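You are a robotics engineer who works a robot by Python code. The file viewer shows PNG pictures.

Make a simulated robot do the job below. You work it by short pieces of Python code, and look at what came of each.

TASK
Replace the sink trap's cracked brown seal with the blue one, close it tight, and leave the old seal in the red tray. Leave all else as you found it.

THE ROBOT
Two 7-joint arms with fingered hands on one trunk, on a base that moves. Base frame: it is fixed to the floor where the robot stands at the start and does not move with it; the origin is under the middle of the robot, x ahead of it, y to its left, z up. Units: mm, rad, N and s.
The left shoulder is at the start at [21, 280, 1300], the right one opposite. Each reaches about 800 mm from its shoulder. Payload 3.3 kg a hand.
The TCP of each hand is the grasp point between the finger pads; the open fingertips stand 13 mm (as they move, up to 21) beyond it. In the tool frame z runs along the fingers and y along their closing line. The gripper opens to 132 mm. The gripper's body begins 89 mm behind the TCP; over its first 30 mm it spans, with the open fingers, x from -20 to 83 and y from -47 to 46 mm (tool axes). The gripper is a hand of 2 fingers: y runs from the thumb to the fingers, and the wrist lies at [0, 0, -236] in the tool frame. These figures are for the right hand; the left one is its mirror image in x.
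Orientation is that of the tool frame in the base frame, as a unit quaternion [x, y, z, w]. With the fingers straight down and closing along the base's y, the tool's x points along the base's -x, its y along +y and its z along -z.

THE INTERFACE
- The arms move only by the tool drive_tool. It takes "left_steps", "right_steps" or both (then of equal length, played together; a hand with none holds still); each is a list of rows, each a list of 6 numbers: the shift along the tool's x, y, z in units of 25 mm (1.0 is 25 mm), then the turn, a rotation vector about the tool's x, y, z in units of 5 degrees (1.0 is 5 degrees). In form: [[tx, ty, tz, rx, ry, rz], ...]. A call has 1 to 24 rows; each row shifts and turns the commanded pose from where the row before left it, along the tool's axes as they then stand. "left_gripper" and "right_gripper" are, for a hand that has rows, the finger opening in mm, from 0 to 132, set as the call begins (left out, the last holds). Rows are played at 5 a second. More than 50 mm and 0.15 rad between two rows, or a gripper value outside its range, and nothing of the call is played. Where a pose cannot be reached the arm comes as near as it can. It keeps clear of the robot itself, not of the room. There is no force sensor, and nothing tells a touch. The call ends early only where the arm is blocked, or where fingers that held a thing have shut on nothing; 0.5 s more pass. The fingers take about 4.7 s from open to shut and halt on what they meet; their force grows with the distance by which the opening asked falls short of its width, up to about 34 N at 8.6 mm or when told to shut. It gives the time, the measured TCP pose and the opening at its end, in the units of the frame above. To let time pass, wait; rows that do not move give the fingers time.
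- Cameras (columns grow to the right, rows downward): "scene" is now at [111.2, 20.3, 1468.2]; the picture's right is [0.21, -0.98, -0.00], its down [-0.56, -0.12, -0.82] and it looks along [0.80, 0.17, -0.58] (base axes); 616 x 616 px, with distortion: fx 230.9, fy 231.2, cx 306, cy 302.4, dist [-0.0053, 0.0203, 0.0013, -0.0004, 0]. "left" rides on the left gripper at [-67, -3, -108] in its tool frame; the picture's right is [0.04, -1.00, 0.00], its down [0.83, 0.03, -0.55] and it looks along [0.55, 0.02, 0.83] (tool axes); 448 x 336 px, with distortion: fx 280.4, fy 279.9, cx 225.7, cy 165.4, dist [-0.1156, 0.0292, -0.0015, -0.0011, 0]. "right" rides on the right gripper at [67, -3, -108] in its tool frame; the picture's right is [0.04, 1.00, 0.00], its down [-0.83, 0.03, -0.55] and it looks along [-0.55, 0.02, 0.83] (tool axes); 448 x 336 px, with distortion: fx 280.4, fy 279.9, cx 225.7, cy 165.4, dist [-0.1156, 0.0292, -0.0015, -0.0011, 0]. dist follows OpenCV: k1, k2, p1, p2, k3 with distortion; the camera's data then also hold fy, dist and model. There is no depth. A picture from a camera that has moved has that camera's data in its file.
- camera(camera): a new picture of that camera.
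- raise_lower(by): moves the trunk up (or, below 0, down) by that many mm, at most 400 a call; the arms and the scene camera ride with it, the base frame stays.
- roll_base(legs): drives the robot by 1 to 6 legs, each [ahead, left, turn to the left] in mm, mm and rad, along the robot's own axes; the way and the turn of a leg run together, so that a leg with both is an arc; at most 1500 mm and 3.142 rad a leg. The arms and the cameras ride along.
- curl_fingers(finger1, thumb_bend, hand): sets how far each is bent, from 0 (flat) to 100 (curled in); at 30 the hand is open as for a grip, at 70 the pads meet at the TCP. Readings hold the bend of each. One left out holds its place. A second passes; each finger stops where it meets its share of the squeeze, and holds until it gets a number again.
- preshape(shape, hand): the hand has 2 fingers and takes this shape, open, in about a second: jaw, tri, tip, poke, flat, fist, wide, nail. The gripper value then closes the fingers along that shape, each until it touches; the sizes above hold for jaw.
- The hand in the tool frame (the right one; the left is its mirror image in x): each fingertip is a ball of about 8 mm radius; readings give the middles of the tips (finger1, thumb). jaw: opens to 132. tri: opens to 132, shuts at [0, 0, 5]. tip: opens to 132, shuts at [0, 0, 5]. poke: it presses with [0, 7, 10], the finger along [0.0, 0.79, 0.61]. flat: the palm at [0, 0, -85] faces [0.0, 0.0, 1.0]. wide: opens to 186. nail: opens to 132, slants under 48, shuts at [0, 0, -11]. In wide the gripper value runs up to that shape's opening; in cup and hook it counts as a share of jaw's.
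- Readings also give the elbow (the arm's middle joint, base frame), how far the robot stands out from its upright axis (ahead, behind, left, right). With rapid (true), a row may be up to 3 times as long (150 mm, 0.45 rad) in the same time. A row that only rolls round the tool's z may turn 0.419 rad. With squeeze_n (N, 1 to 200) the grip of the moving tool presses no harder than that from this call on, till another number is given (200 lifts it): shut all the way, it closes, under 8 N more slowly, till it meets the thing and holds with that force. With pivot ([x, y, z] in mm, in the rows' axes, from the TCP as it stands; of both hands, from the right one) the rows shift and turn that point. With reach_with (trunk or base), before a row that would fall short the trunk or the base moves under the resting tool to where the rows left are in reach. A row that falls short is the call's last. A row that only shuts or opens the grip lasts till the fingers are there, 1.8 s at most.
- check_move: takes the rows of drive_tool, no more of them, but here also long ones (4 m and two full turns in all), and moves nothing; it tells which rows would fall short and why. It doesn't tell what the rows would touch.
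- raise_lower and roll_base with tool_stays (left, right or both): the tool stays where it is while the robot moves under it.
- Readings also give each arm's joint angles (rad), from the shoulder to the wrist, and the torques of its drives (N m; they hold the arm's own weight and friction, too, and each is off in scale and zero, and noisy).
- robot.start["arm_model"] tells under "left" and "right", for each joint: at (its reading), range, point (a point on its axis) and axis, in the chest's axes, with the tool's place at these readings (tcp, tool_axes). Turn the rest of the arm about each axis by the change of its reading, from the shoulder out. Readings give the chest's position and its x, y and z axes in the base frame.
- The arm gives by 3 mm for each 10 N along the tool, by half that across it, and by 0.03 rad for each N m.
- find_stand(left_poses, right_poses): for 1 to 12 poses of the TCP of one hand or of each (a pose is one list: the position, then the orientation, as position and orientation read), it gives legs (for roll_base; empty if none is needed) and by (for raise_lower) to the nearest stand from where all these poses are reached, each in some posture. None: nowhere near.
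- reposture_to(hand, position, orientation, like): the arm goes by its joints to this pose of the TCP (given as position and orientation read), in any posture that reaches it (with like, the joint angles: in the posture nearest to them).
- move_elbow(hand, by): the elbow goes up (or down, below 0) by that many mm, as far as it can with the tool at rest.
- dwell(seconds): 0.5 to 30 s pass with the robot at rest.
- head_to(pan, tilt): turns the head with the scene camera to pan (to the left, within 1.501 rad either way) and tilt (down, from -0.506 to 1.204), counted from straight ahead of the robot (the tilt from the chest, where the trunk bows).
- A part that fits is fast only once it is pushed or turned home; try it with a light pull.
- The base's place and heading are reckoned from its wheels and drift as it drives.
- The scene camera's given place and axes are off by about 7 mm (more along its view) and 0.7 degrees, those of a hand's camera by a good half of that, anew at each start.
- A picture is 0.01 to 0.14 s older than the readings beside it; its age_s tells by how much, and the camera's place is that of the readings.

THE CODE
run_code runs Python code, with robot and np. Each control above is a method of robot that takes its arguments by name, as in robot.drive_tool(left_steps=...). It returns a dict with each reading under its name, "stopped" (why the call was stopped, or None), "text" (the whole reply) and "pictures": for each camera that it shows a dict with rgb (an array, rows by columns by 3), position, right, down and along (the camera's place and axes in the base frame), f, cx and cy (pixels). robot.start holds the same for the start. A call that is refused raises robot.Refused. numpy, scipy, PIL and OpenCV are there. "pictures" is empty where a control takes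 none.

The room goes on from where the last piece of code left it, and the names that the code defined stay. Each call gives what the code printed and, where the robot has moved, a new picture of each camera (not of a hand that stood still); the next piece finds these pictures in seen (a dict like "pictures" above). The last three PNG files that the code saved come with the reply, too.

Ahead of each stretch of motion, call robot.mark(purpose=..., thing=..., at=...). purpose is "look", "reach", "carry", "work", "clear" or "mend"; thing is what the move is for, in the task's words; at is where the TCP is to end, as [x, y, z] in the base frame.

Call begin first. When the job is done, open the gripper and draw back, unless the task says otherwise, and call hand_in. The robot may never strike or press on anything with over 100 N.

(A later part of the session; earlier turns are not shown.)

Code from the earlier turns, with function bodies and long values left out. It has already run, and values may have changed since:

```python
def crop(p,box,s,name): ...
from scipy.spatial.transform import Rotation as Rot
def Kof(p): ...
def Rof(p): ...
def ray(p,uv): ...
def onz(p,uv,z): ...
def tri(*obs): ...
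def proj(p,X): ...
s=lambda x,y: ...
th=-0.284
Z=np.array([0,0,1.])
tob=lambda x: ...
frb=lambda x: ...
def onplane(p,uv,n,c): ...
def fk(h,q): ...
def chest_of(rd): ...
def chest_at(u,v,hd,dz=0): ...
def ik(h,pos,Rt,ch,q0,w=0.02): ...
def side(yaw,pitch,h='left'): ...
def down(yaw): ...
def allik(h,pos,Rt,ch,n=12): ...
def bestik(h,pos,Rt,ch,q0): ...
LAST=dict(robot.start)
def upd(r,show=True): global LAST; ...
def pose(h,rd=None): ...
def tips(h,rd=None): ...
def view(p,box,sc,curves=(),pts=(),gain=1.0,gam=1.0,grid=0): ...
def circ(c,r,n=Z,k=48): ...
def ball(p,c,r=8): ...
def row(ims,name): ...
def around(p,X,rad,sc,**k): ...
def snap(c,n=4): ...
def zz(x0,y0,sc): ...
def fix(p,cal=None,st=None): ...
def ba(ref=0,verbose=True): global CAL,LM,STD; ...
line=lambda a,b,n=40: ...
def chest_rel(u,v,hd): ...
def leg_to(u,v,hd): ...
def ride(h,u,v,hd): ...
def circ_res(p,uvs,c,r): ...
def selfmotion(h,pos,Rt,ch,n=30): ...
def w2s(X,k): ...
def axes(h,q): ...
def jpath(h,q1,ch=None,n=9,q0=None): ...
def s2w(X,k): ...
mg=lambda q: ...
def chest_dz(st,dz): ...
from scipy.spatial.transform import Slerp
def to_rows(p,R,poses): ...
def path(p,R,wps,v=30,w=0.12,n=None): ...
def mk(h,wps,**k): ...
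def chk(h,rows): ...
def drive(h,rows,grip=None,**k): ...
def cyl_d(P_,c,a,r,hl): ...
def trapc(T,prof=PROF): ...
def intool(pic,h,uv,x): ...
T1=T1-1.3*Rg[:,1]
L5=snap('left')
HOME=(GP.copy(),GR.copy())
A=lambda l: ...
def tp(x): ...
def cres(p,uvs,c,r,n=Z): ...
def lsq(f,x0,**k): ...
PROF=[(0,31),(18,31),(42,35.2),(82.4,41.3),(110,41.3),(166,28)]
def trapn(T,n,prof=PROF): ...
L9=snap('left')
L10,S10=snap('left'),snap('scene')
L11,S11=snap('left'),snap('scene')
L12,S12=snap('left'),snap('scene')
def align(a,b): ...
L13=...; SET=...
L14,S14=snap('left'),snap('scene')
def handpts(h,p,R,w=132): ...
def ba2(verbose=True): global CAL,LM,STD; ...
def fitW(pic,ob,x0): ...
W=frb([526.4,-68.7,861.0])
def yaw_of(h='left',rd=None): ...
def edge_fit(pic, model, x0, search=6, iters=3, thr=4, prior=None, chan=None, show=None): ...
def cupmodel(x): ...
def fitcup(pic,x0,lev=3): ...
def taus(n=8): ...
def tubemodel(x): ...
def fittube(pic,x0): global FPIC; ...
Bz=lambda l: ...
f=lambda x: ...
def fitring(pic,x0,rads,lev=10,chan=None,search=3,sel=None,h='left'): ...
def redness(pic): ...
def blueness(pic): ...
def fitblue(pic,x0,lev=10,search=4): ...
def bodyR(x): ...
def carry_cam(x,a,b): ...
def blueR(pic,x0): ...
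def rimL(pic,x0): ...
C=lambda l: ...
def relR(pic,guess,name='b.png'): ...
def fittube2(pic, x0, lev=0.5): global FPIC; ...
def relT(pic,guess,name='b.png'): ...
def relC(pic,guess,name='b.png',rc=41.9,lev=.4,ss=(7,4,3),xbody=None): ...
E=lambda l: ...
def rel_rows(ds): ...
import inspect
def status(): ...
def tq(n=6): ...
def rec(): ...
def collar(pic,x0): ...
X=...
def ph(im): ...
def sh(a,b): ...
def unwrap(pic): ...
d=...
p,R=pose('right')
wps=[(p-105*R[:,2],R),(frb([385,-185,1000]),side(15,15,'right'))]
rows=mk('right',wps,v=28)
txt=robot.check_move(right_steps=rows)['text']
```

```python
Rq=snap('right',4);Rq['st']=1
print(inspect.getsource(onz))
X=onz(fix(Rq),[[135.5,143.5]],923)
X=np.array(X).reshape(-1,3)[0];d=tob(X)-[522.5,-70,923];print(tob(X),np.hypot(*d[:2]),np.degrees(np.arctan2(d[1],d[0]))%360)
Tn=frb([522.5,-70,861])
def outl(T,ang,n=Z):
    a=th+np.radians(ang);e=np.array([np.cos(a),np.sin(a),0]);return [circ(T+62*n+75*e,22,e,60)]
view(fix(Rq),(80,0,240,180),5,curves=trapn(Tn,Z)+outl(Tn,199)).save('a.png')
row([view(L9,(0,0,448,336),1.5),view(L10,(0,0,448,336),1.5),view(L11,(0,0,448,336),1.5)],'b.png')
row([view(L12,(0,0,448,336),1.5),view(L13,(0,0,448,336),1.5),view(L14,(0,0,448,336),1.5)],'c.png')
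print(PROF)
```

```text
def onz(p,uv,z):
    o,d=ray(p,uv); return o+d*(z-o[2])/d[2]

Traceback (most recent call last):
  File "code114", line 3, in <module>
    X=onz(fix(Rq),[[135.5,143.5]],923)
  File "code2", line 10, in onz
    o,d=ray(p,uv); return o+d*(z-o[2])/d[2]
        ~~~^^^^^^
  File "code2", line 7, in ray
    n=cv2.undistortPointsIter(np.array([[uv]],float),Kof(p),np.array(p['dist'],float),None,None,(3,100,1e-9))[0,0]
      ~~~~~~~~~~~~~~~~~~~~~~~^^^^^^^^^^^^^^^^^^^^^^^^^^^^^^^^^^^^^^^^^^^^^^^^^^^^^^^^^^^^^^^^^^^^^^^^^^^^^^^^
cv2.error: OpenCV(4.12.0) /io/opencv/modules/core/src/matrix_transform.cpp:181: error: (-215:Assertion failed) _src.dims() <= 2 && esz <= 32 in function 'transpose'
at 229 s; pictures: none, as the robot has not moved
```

```python
X=onz(fix(Rq),[135.5,143.5],923)
d=tob(X)-[522.5,-70,923];print(tob(X),np.hypot(*d[:2]),np.degrees(np.arctan2(d[1],d[0]))%360)
Tn=frb([522.5,-70,861])
def outl(T,ang,n=Z):
    a=th+np.radians(ang);e=np.array([np.cos(a),np.sin(a),0]);return [circ(T+62*n+75*e,22,e,60)]
view(fix(Rq),(80,0,240,180),5,curves=trapn(Tn,Z)+outl(Tn,199)).save('a.png')
row([view(L9,(0,0,448,336),1.3),view(L10,(0,0,448,336),1.3),view(L11,(0,0,448,336),1.3)],'b.png')
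row([view(L12,(0,0,448,336),1.3),view(L13,(0,0,448,336),1.3),view(L14,(0,0,448,336),1.3)],'c.png')
print(PROF)
```

```text
[449.55 -89.69 923.  ] 75.56337537988495 195.10753995754823
[(0, 31), (18, 31), (42, 35.2), (82.4, 41.3), (110, 41.3), (166, 28)]
at 229 s; pictures: a.png, b.png, c.png
```

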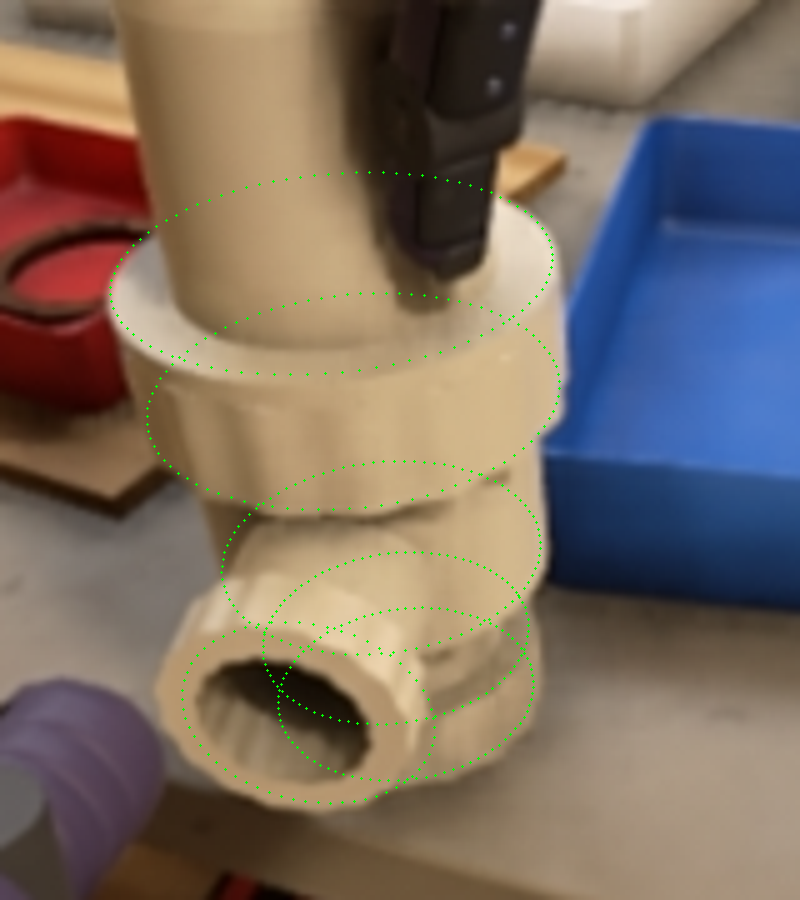

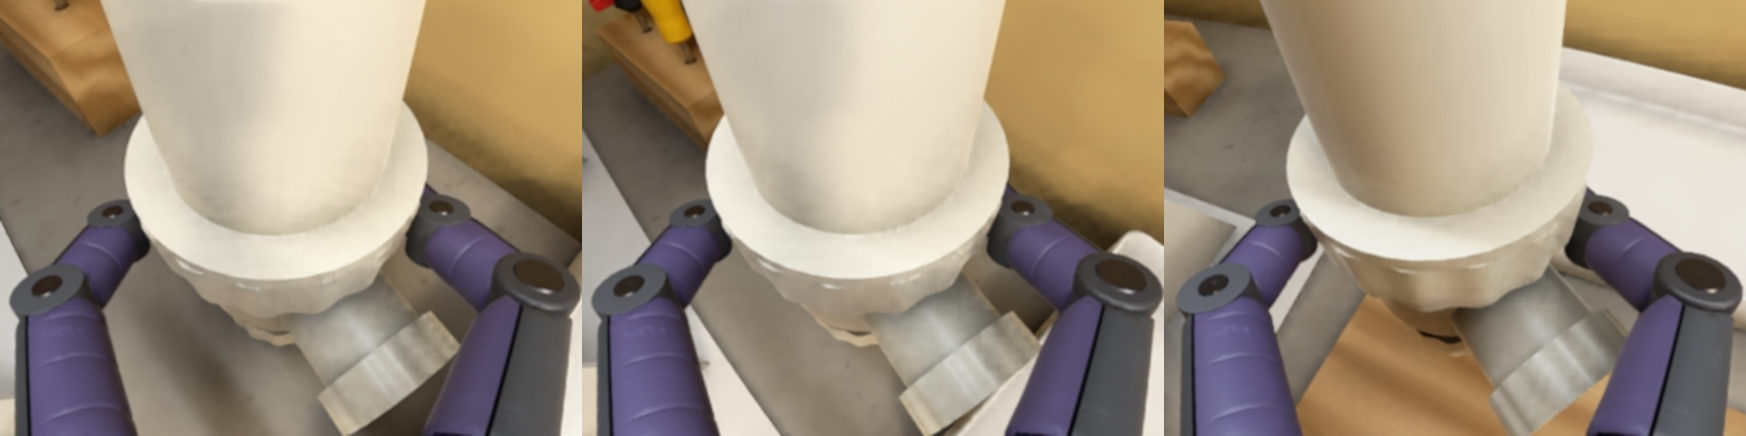

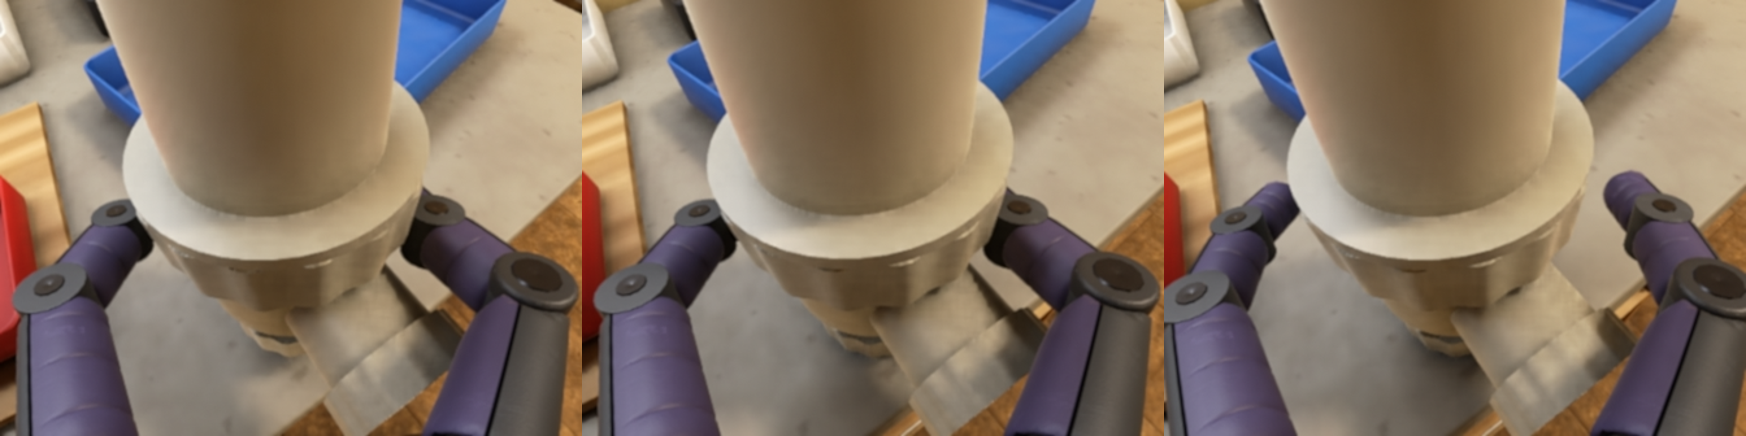

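```python
p,R=pose('left')
robot.mark(purpose='work',thing="sink trap (turn its outlet clear for carrying)",at=list(map(float,p)))
r=drive('left',[[0,0,0,0,0,19/3/5]]*3)
Rq=snap('right',4);Rq['st']=1
Tn=frb([523,-70.5,861])
view(fix(Rq),(80,0,240,180),5,curves=trapn(Tn,Z)+outl(Tn,176)).save('a.png')
Rg=side(-35,20)
G=Tn+75*Z-3*side(-35,0)[:,2]
for y1,y2 in[(-50,-43),(-58,-45),(-70,-45)]:
    rows=mk('left',[(Tn+128*Z,side(y1,58)),(Tn+105*Z,side(y2,32)),(G,Rg)]);chk('left',rows)
```

```text
t 229.7 stopped: None
left bench [523.09 -69.72 995.7 ] z [ 0.   -0.01 -1.  ] y [ 0.76  0.65 -0.  ] w 52.3 q [ 1.98 -0.01 -2.25  1.69 -0.84  0.32 -1.85] tau [20.57, 0.37, 2.92, -3.34, 0.03, -0.26, 0.07] elb [ 526.78  110.01 1417.1 ]
right bench [ 387.57 -188.24  999.  ] z [ 0.93  0.28 -0.25] y [ 0.28 -0.96 -0.  ] w 112.0 q [ 0.18  0.82 -1.47  2.27  0.65 -0.33  1.84] tau [3.26, 3.46, 1.36, 2.19, 0.52, 1.08, -0.09] elb [  -9.41 -437.77 1106.7 ]
12 rows: left hand would fall short: row 9, 10, 11, 12 (row 9: joint 5 at its end (1 is at the shoulder); short by 7.0 mm and 0.105 rad; another posture of the arm reaches the last pose; with reach_with the robot looks for a place from which the rows are in reach)
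left fingertips at the last pose, as now bent (base frame): [[510.0, -195.0, 935.0], [457.0, -236.0, 935.0]]
13 rows: every row is in reach
left fingertips at the last pose, as now bent (base frame): [[510.0, -195.0, 935.0], [456.0, -237.0, 935.0]]
14 rows: every row is in reach
left fingertips at the last pose, as now bent (base frame): [[510.0, -195.0, 935.0], [457.0, -237.0, 935.0]]
at 230 s; pictures: scene, left, a.png
```

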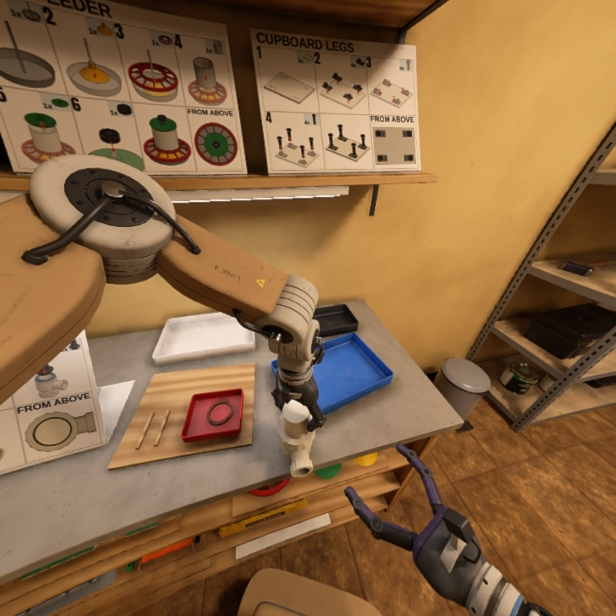

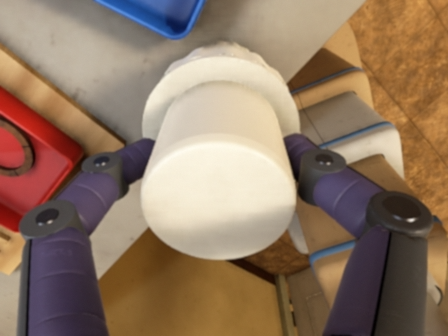

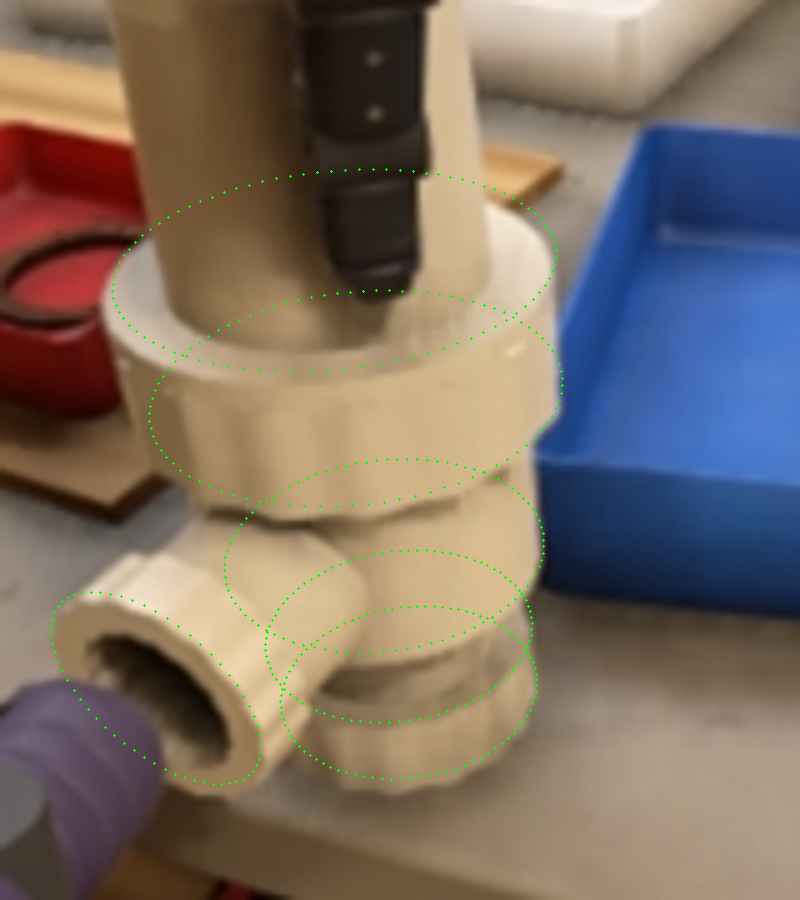

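```python
Tn=frb([522.7,-69.8,861]);G=Tn+75*Z-3*side(-35,0)[:,2]
rows=mk('left',[(Tn+128*Z,side(-67,58)),(Tn+105*Z,side(-45,32)),(G,Rg)])
assert 'every row is in reach' in robot.check_move(left_steps=[[0]*6]+rows)['text']
robot.mark(purpose='reach',thing="sink trap (carrying grip under its collar)",at=list(map(float,G)))
r=drive('left',[[0]*6]+rows,110)
Lq=snap('left',4);Lq['st']=1;Rq=snap('right',4);Rq['st']=1
row([view(fix(Lq),(0,0,448,336),2,curves=trapn(Tn,Z)),view(L14,(0,0,448,336),2)],'b.png')
view(fix(Rq),(40,0,240,180),4.5,curves=trapn(Tn,Z)+outl(Tn,176)).save('a.png')
print([tob(t) for t in tips('left')])
```

```text
t 234.3 stopped: None
left bench [519.49 -68.8  937.8 ] z [ 0.77 -0.54 -0.34] y [0.57 0.82 0.  ] w 109.7 q [ 1.11  0.1  -2.26  1.92 -0.78 -1.91 -1.77] tau [13.95, -1.93, 2.54, 2.18, 0.09, -1.03, -0.02] elb [ 519.05  145.77 1173.  ]
right bench [ 387.06 -188.29  999.6 ] z [ 0.93  0.28 -0.25] y [ 0.28 -0.96 -0.  ] w 112.0 q [ 0.18  0.82 -1.47  2.27  0.65 -0.33  1.85] tau [3.23, 3.1, 1.1, 2.45, 0.41, 1.34, -0.14] elb [  -7.94 -435.68 1106.1 ]
[array([559.58, -19.34, 935.8 ]), array([ 486.14, -123.2 ,  935.88])]
at 234 s; pictures: scene, left, b.png, a.png
```

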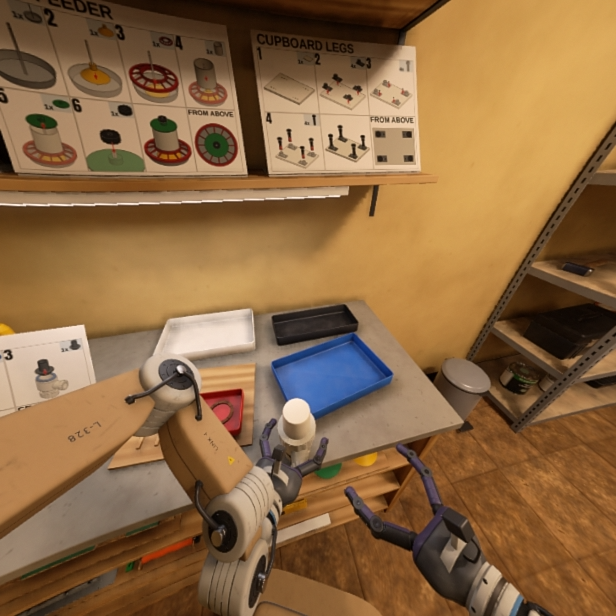

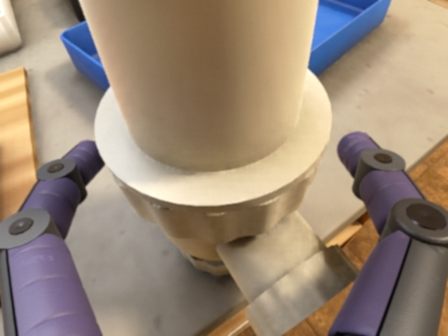

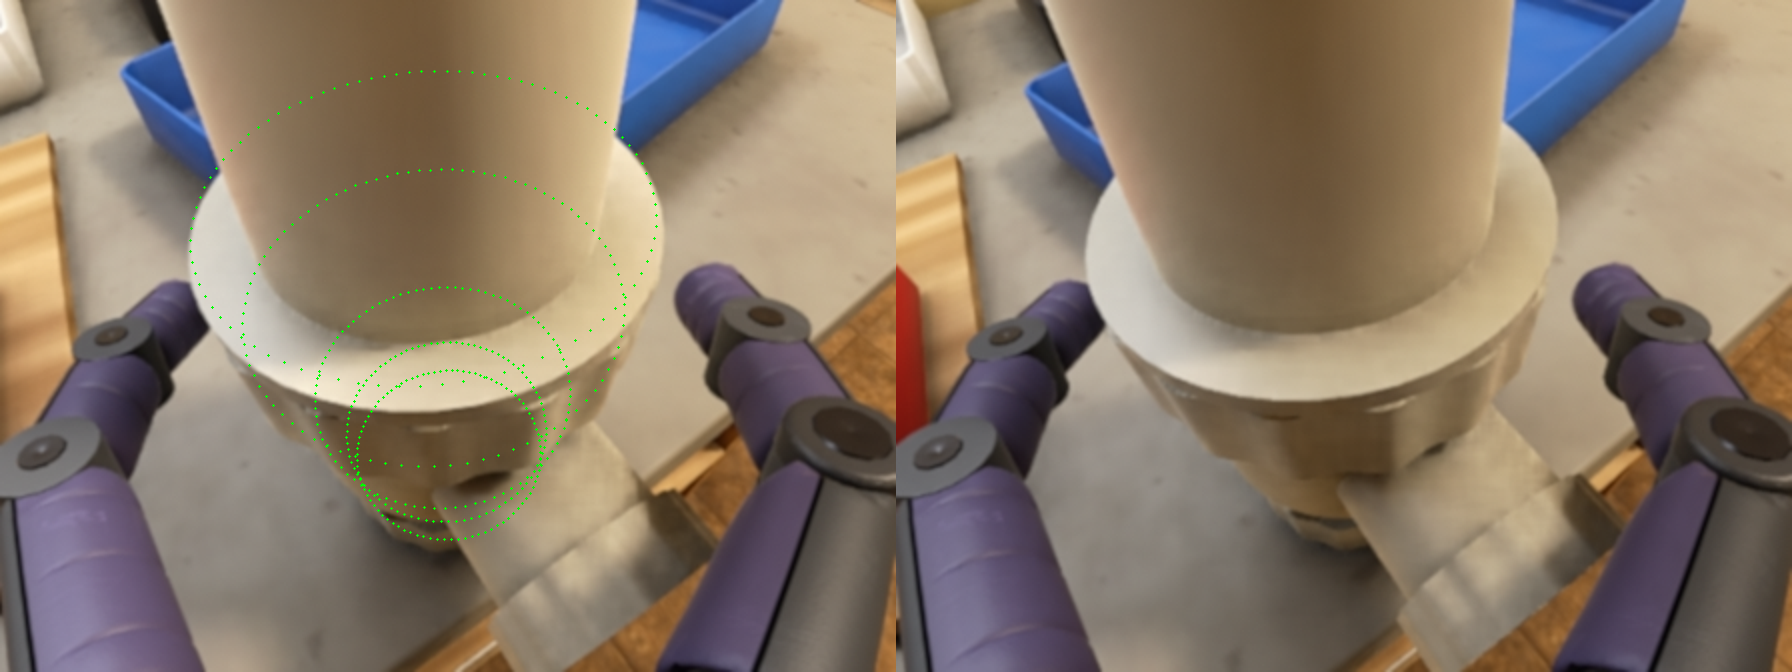

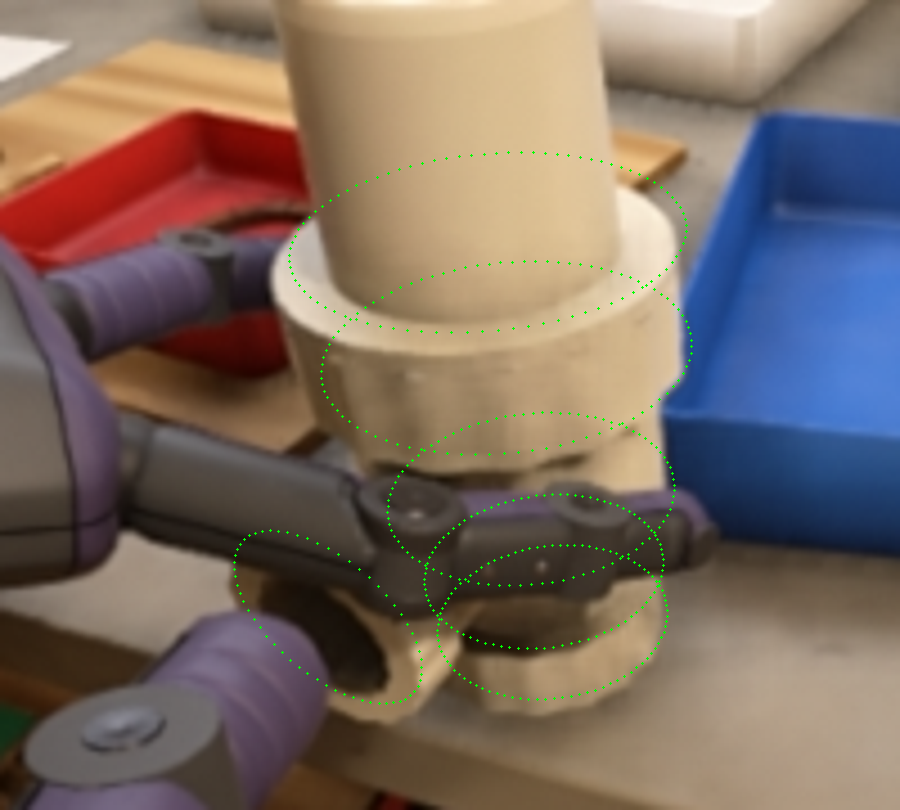

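```python
p,R=pose('left')
d=R.T@(-1.2*Z-0.6*side(-35,0)[:,2])/25
r=drive('left',[[*map(float,d),0,0,0]]+[[0]*6]*9,0)
if LAST['left_grip_width']>68: r=drive('left',[[0]*6]*2,0)
Lq=snap('left',4);Lq['st']=1;Rq=snap('right',4);Rq['st']=1
LG=Lq
row([view(fix(Lq),(0,0,448,336),2),view(L13,(0,0,448,336),2)],'b.png')
view(fix(Rq),(40,0,240,180),4.5,curves=trapn(Tn,Z)+outl(Tn,176)).save('a.png')
print([tob(t) for t in tips('left')])
```

```text
t 236.8 stopped: None
left bench [519.29 -68.13 934.5 ] z [ 0.77 -0.54 -0.35] y [0.58 0.82 0.  ] w 64.1 q [ 1.1   0.09 -2.27  1.92 -0.78 -1.91 -1.76] tau [13.7, -2.33, 2.55, 1.77, 0.04, -1.18, 0.09] elb [ 516.57  145.68 1174.6 ]
right bench [ 387.25 -188.23  999.5 ] z [ 0.93  0.28 -0.25] y [ 0.28 -0.96 -0.  ] w 112.0 q [ 0.18  0.82 -1.47  2.26  0.65 -0.33  1.85] tau [2.94, 2.83, 1.71, 2.06, 0.49, 1.01, -0.24] elb [  -9.94 -436.68 1105.9 ]
[array([546.78, -36.96, 933.22]), array([ 499.64, -103.32,  932.87])]
at 237 s; pictures: scene, left, b.png, a.png
```

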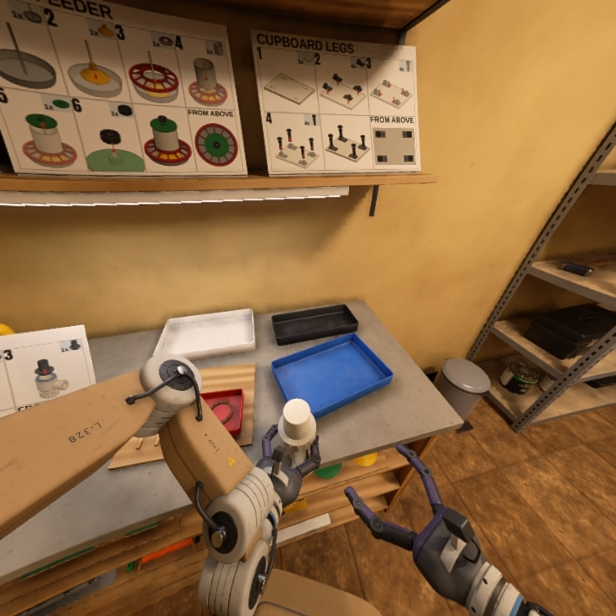

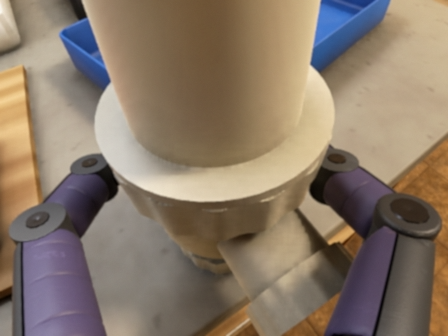

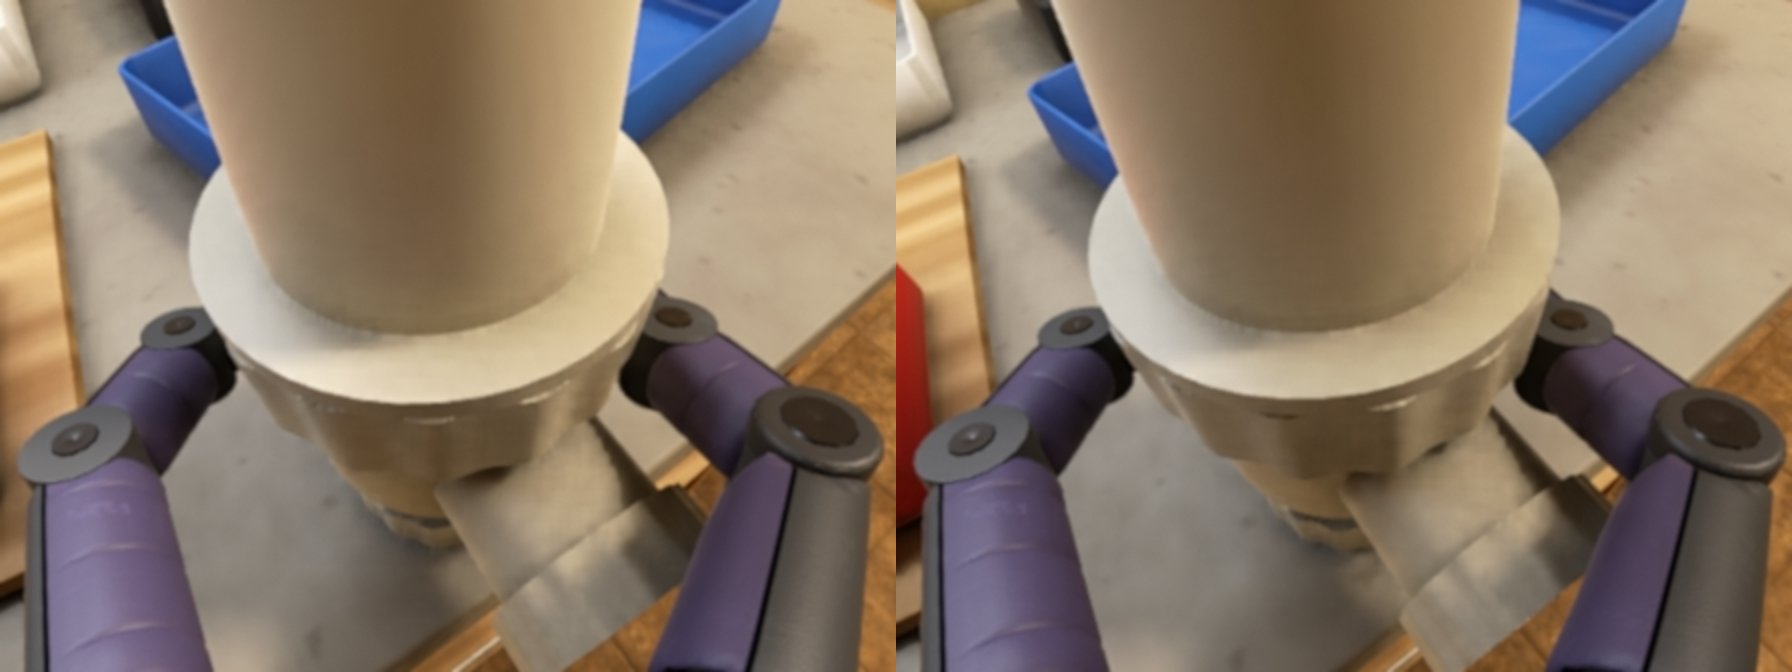

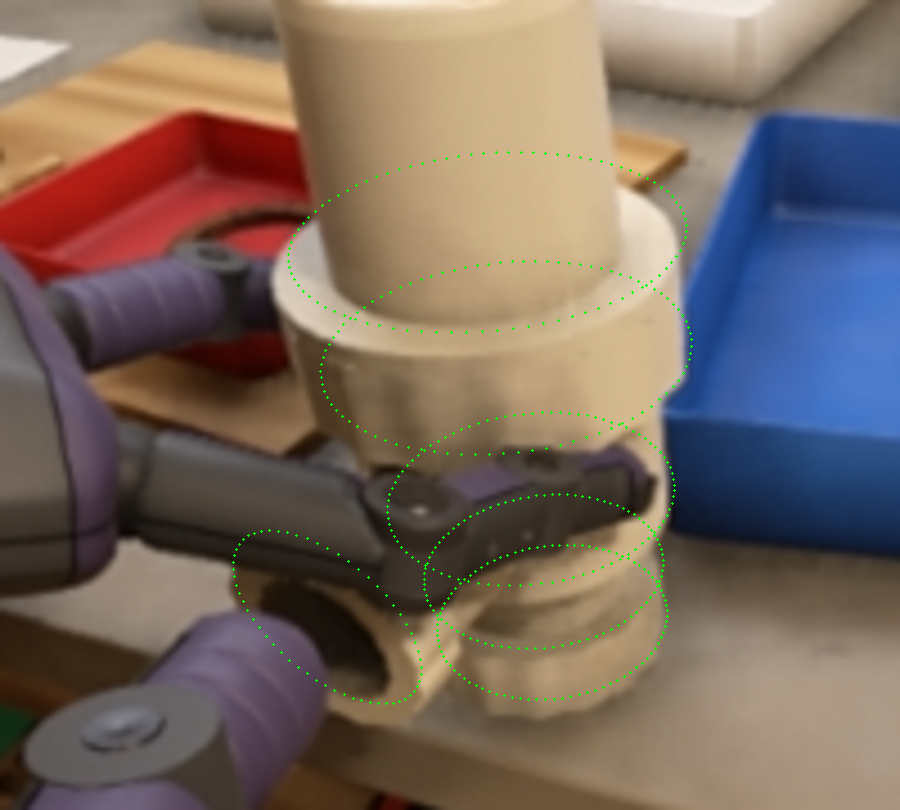

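```python
wps=[(frb([521,-67,965]),side(-35,20)),(frb([540,-52,990]),side(-35,20))]
rows=mk('left',wps,v=16)
chk('left',rows)
assert 'every row is in reach' in robot.check_move(left_steps=rows)['text']
HOME2=frb([973,440,935])-3*side(48,0)[:,2]
robot.mark(purpose='carry',thing="sink trap (back to its place)",at=list(map(float,HOME2)))
r=drive('left',rows)
Lq=snap('left',4);Lq['st']=1;Rq=snap('right',4);Rq['st']=1
row([view(fix(Lq),(0,0,448,336),2),view(LG,(0,0,448,336),2)],'b.png')
view(fix(Rq),(40,0,240,180),4.5).save('a.png')
```

```text
5 rows: every row is in reach
left fingertips at the last pose, as now bent (base frame): [[539.0, -179.0, 988.0], [476.0, -230.0, 989.0]]
t 238.2 stopped: None
left bench [540.07 -51.54 992.5 ] z [ 0.77 -0.54 -0.34] y [ 0.58  0.82 -0.  ] w 63.2 q [ 1.19  0.27 -2.13  2.16 -0.79 -1.93 -1.91] tau [16.3, -1.91, 3.29, 2.16, 0.06, -2.01, 0.0] elb [ 549.47  187.89 1193.8 ]
right bench [ 387.07 -187.24  999.4 ] z [ 0.93  0.27 -0.25] y [ 0.28 -0.96 -0.  ] w 112.0 q [ 0.18  0.82 -1.47  2.27  0.65 -0.33  1.85] tau [2.43, 2.15, 1.1, 2.14, 0.54, 1.04, -0.27] elb [  -9.94 -436.68 1105.9 ]
at 238 s; pictures: scene, left, b.png, a.png
```

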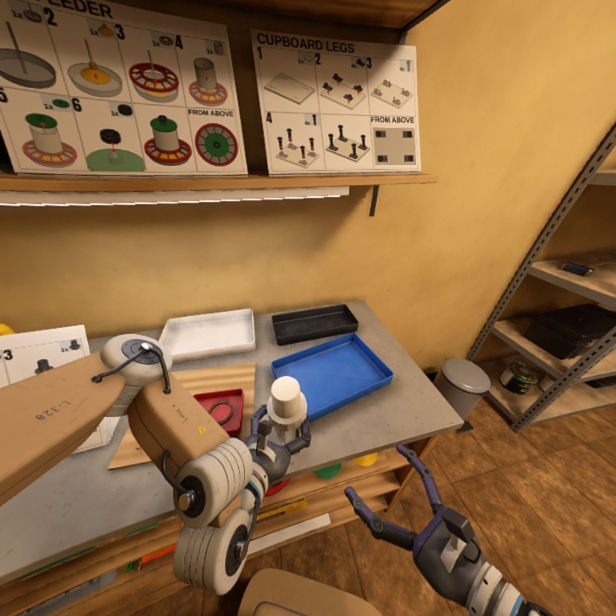

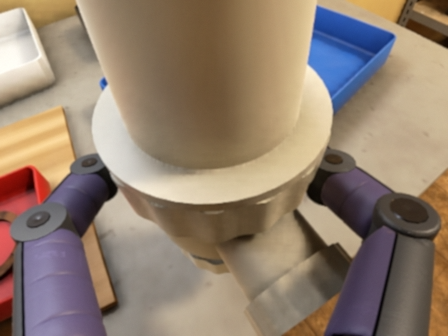

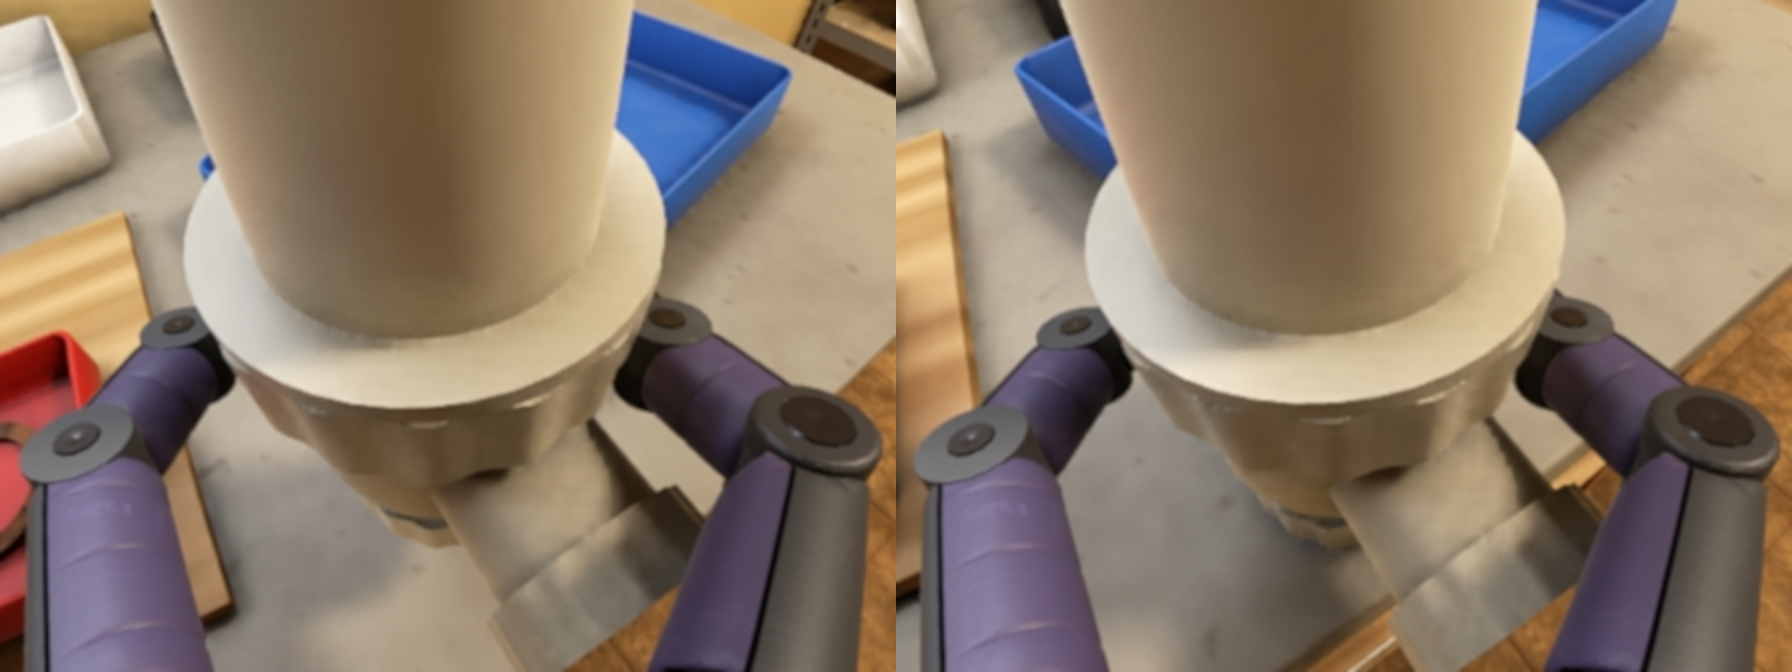

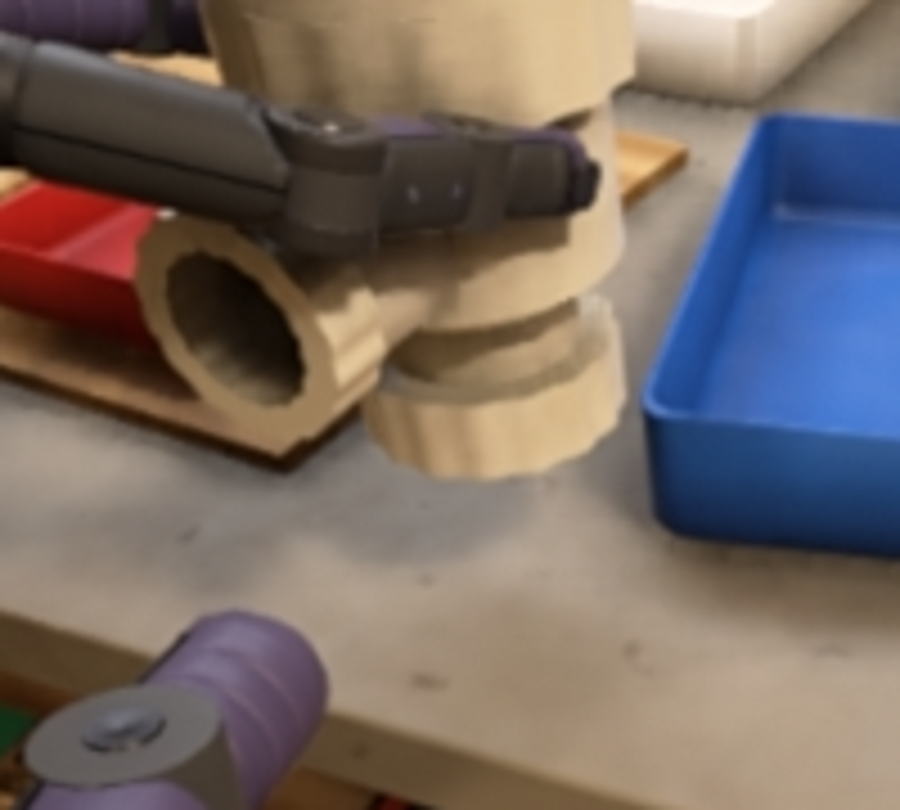

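```python
print(tob(np.array(L11['rd']['left_elbow'])),tob(np.array(L10['rd']['left_elbow'])),tob(np.array(L9['rd']['left_elbow'])))
wps=[(frb([600,0,996]),side(-29,20)),(frb([680,70,1000]),side(-13,20.5)),(frb([750,150,1003]),side(4,21)),(frb([830,262,1004]),side(20,21))]
rows=mk('left',wps,v=26,w=.09)
chk('left',rows)
assert 'every row is in reach' in robot.check_move(left_steps=rows)['text']
r=drive('left',rows)
assert r['stopped'] is None and LAST['left_grip_width']>60
r=upd(robot.raise_lower(by=-140,tool_stays='left'))
Lq=snap('left',4);Lq['st']=1
row([view(fix(Lq),(0,0,448,336),2),view(LG,(0,0,448,336),2)],'b.png')
```

```text
[ 542.92  392.34 1247.2 ] [ 570.8   358.91 1138.8 ] [ 567.07  343.14 1119.3 ]
18 rows: every row is in reach
left fingertips at the last pose, as now bent (base frame): [[871.0, 62.0, 1000.0], [876.0, -18.0, 1000.0]]
t 242.8 stopped: None
left bench [ 827.53  261.65 1000.5 ] z [ 0.87  0.32 -0.36] y [-0.35  0.94  0.  ] w 63.0 q [ 1.24  0.98 -1.84  1.71 -0.59 -1.45 -2.05] tau [18.34, 0.93, 4.14, -0.3, 0.42, -1.85, 0.06] elb [ 550.67  375.75 1252.6 ]
right bench [ 387.47 -187.54 1000.8 ] z [ 0.93  0.27 -0.25] y [ 0.28 -0.96 -0.  ] w 112.0 q [ 0.18  0.82 -1.47  2.27  0.65 -0.33  1.84] tau [2.82, 2.82, 1.57, 2.8, 0.54, 1.06, -0.24] elb [ -13.72 -436.95 1104.  ]
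t 245.6 stopped: None
left bench [ 828.22  262.17 1000.9 ] z [ 0.87  0.32 -0.36] y [-0.35  0.94  0.  ] w 63.0 q [ 0.53  0.94 -0.35  2.02 -0.75 -1.64 -2.83] tau [15.86, 4.87, 4.5, 3.19, 0.71, -0.61, 0.08] elb [ 500.93  405.92 1033.6 ]
right bench [ 387.08 -186.2   861.  ] z [ 0.93  0.27 -0.25] y [ 0.28 -0.96 -0.  ] w 112.0 q [-0.16  0.73 -0.98  2.28  0.31 -0.31  1.78] tau [1.59, 1.97, 0.81, 2.69, 0.41, 1.16, -0.23] elb [ -59.09 -391.44  950.4 ]
at 246 s; pictures: scene, right, left, b.png
```

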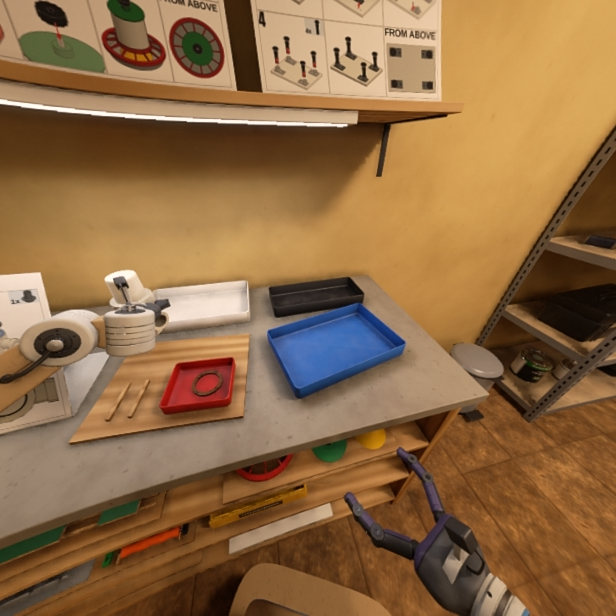

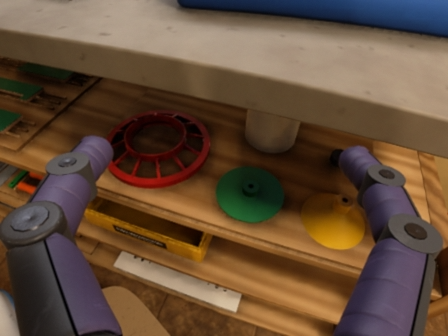

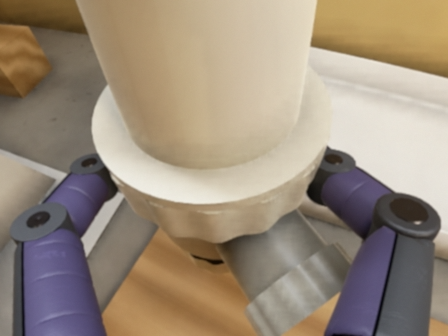

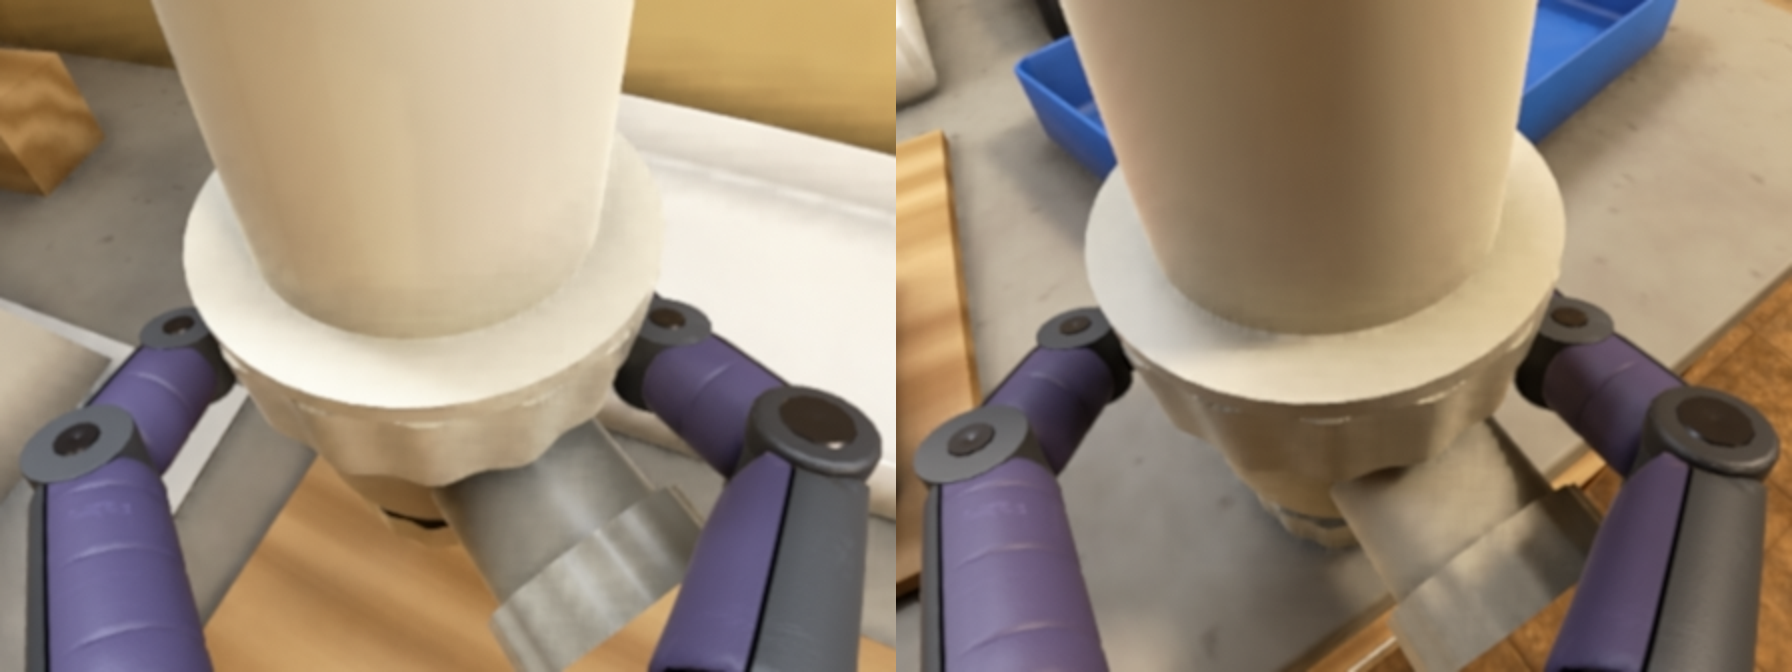

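```python
wps=[(frb([880,335,1004]),side(36,21)),(frb([940,405,995]),side(47,20.7)),(frb([969,436,958]),side(48,20.5))]
rows=mk('left',wps,v=22,w=.08)
chk('left',rows)
q=np.array(LAST['left_joint angles']);ch=(np.array(LAST['chest position']),np.array(LAST['chest axes']).T)
S=np.linspace([662,381,862],[811,380,1124],30)
for pp,RR in wps+[(HOME2,side(48,20.5))]:
    q,e1,e2,el,wr=bestik('left',pp,RR,ch,q)
    F=np.vstack([np.linspace(el,wr,20)]);H=np.linspace(wr,tob(pp),20)
    print(q.round(2),e1,e2,el.round(),wr.round(),np.linalg.norm(F[:,None]-S,axis=2).min().round(),np.linalg.norm(H[:,None]-S,axis=2).min().round())
assert 'every row is in reach' in robot.check_move(left_steps=rows)['text']
r=drive('left',rows)
Lq=snap('left',4);Lq['st']=1
row([view(fix(Lq),(0,0,448,336),2),view(L5,(0,0,448,336),2)],'b.png')
```

```text
12 rows: every row is in reach
left fingertips at the last pose, as now bent (base frame): [[1035.0, 185.0, 957.0], [1076.0, 116.0, 957.0]]
[ 0.9   0.94 -0.63  1.57 -1.   -1.61 -2.46] 0.0 0.0 [ 536.  386. 1079.] [ 701.  205. 1089.] 168.0 103.0
[ 1.49  0.86 -1.55  0.92 -0.94 -1.17 -2.15] 0.0 0.0 [ 575.  339. 1158.] [ 789.  243. 1079.] 125.0 102.0
[ 1.43  0.72 -1.71  0.52 -0.64 -0.91 -2.31] 0.0 0.0 [ 581.  301. 1136.] [ 821.  271. 1041.] 103.0 113.0
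[ 1.34  0.68 -1.62  0.42 -0.5  -0.89 -2.44] 0.0 0.0 [ 579.  291. 1117.] [ 823.  273. 1018.] 103.0 121.0
t 248.7 stopped: None
left bench [969.76 437.14 957.4 ] z [ 0.63  0.7  -0.35] y [-0.74  0.67 -0.  ] w 63.0 q [ 1.28  0.84 -1.34  0.74 -0.4  -1.12 -2.67] tau [22.3, 2.39, 2.63, 0.38, 1.21, -0.9, 0.05] elb [ 571.21  337.89 1117.7 ]
right bench [ 387.07 -186.52  860.8 ] z [ 0.93  0.27 -0.25] y [ 0.28 -0.96 -0.  ] w 112.0 q [-0.16  0.73 -0.98  2.29  0.31 -0.31  1.78] tau [1.56, 2.23, 1.02, 2.55, 0.32, 1.15, -0.15] elb [ -64.16 -391.56  949.1 ]
at 249 s; pictures: scene, left, b.png
```

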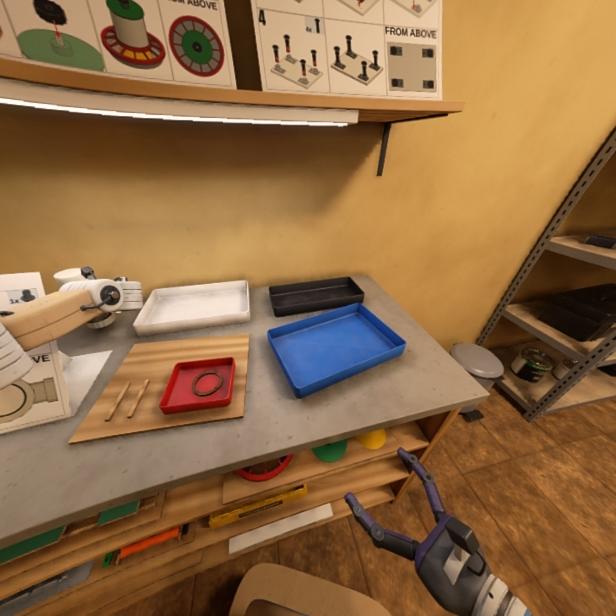

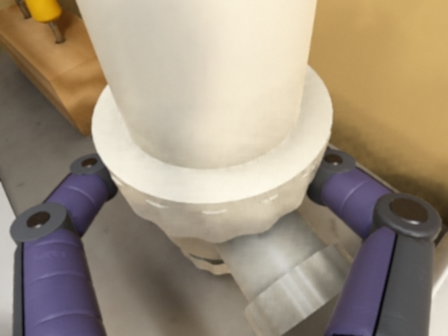

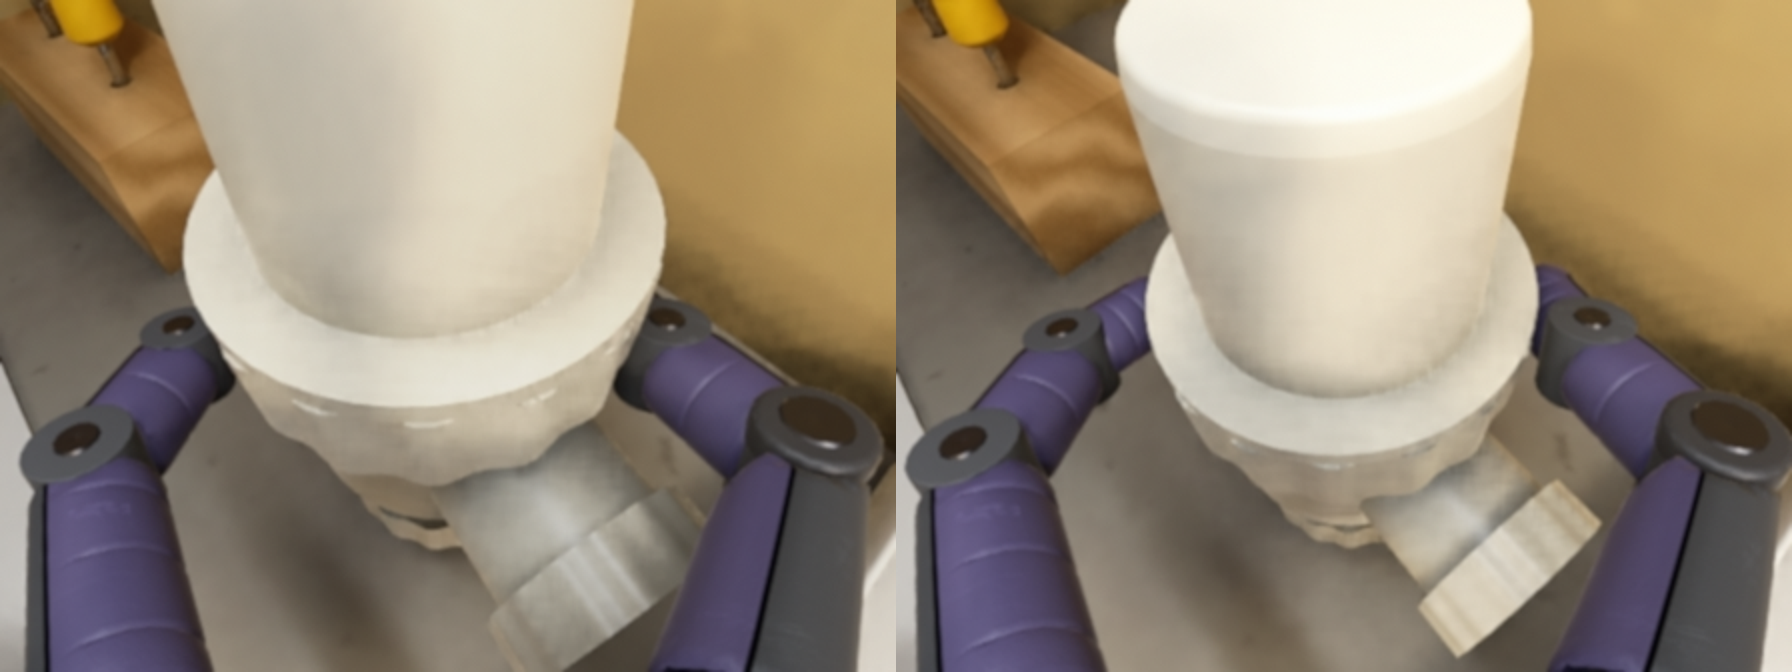

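```python
p,R=pose('left');Rt=side(48.5,20.5)
tg=frb([970.3,437.7,933.8])
sl=Slerp([0,1],Rot.from_matrix([R,Rt]))
rows=to_rows(p,R,[(p+(tg-p)*f,sl(f).as_matrix()) for f in(.33,.65,.85,.95,1)])
assert 'every row is in reach' in robot.check_move(left_steps=rows)['text']
Lb=Lq
r=drive('left',rows)
Lq=snap('left',4);Lq['st']=1;Sq=snap('scene',6)
row([view(Lq,(0,0,448,336),2),view(LG,(0,0,448,336),2)],'b.png')
view(Sq,(40,250,180,360),7).save('a.png')
```

```text
t 250.0 stopped: None
left bench [969.01 436.5  934.7 ] z [ 0.62  0.7  -0.35] y [-0.75  0.66  0.  ] w 63.0 q [ 1.25  0.79 -1.38  0.64 -0.34 -1.07 -2.67] tau [22.49, 1.72, 2.06, -0.43, 1.06, -0.8, 0.07] elb [ 574.06  322.05 1109.1 ]
right bench [ 387.07 -186.52  860.7 ] z [ 0.93  0.27 -0.25] y [ 0.28 -0.96 -0.  ] w 112.0 q [-0.16  0.73 -0.98  2.29  0.31 -0.31  1.78] tau [1.38, 1.8, 0.95, 2.52, 0.32, 1.08, -0.2] elb [ -64.16 -391.56  949.1 ]
at 250 s; pictures: scene, left, b.png, a.png
```

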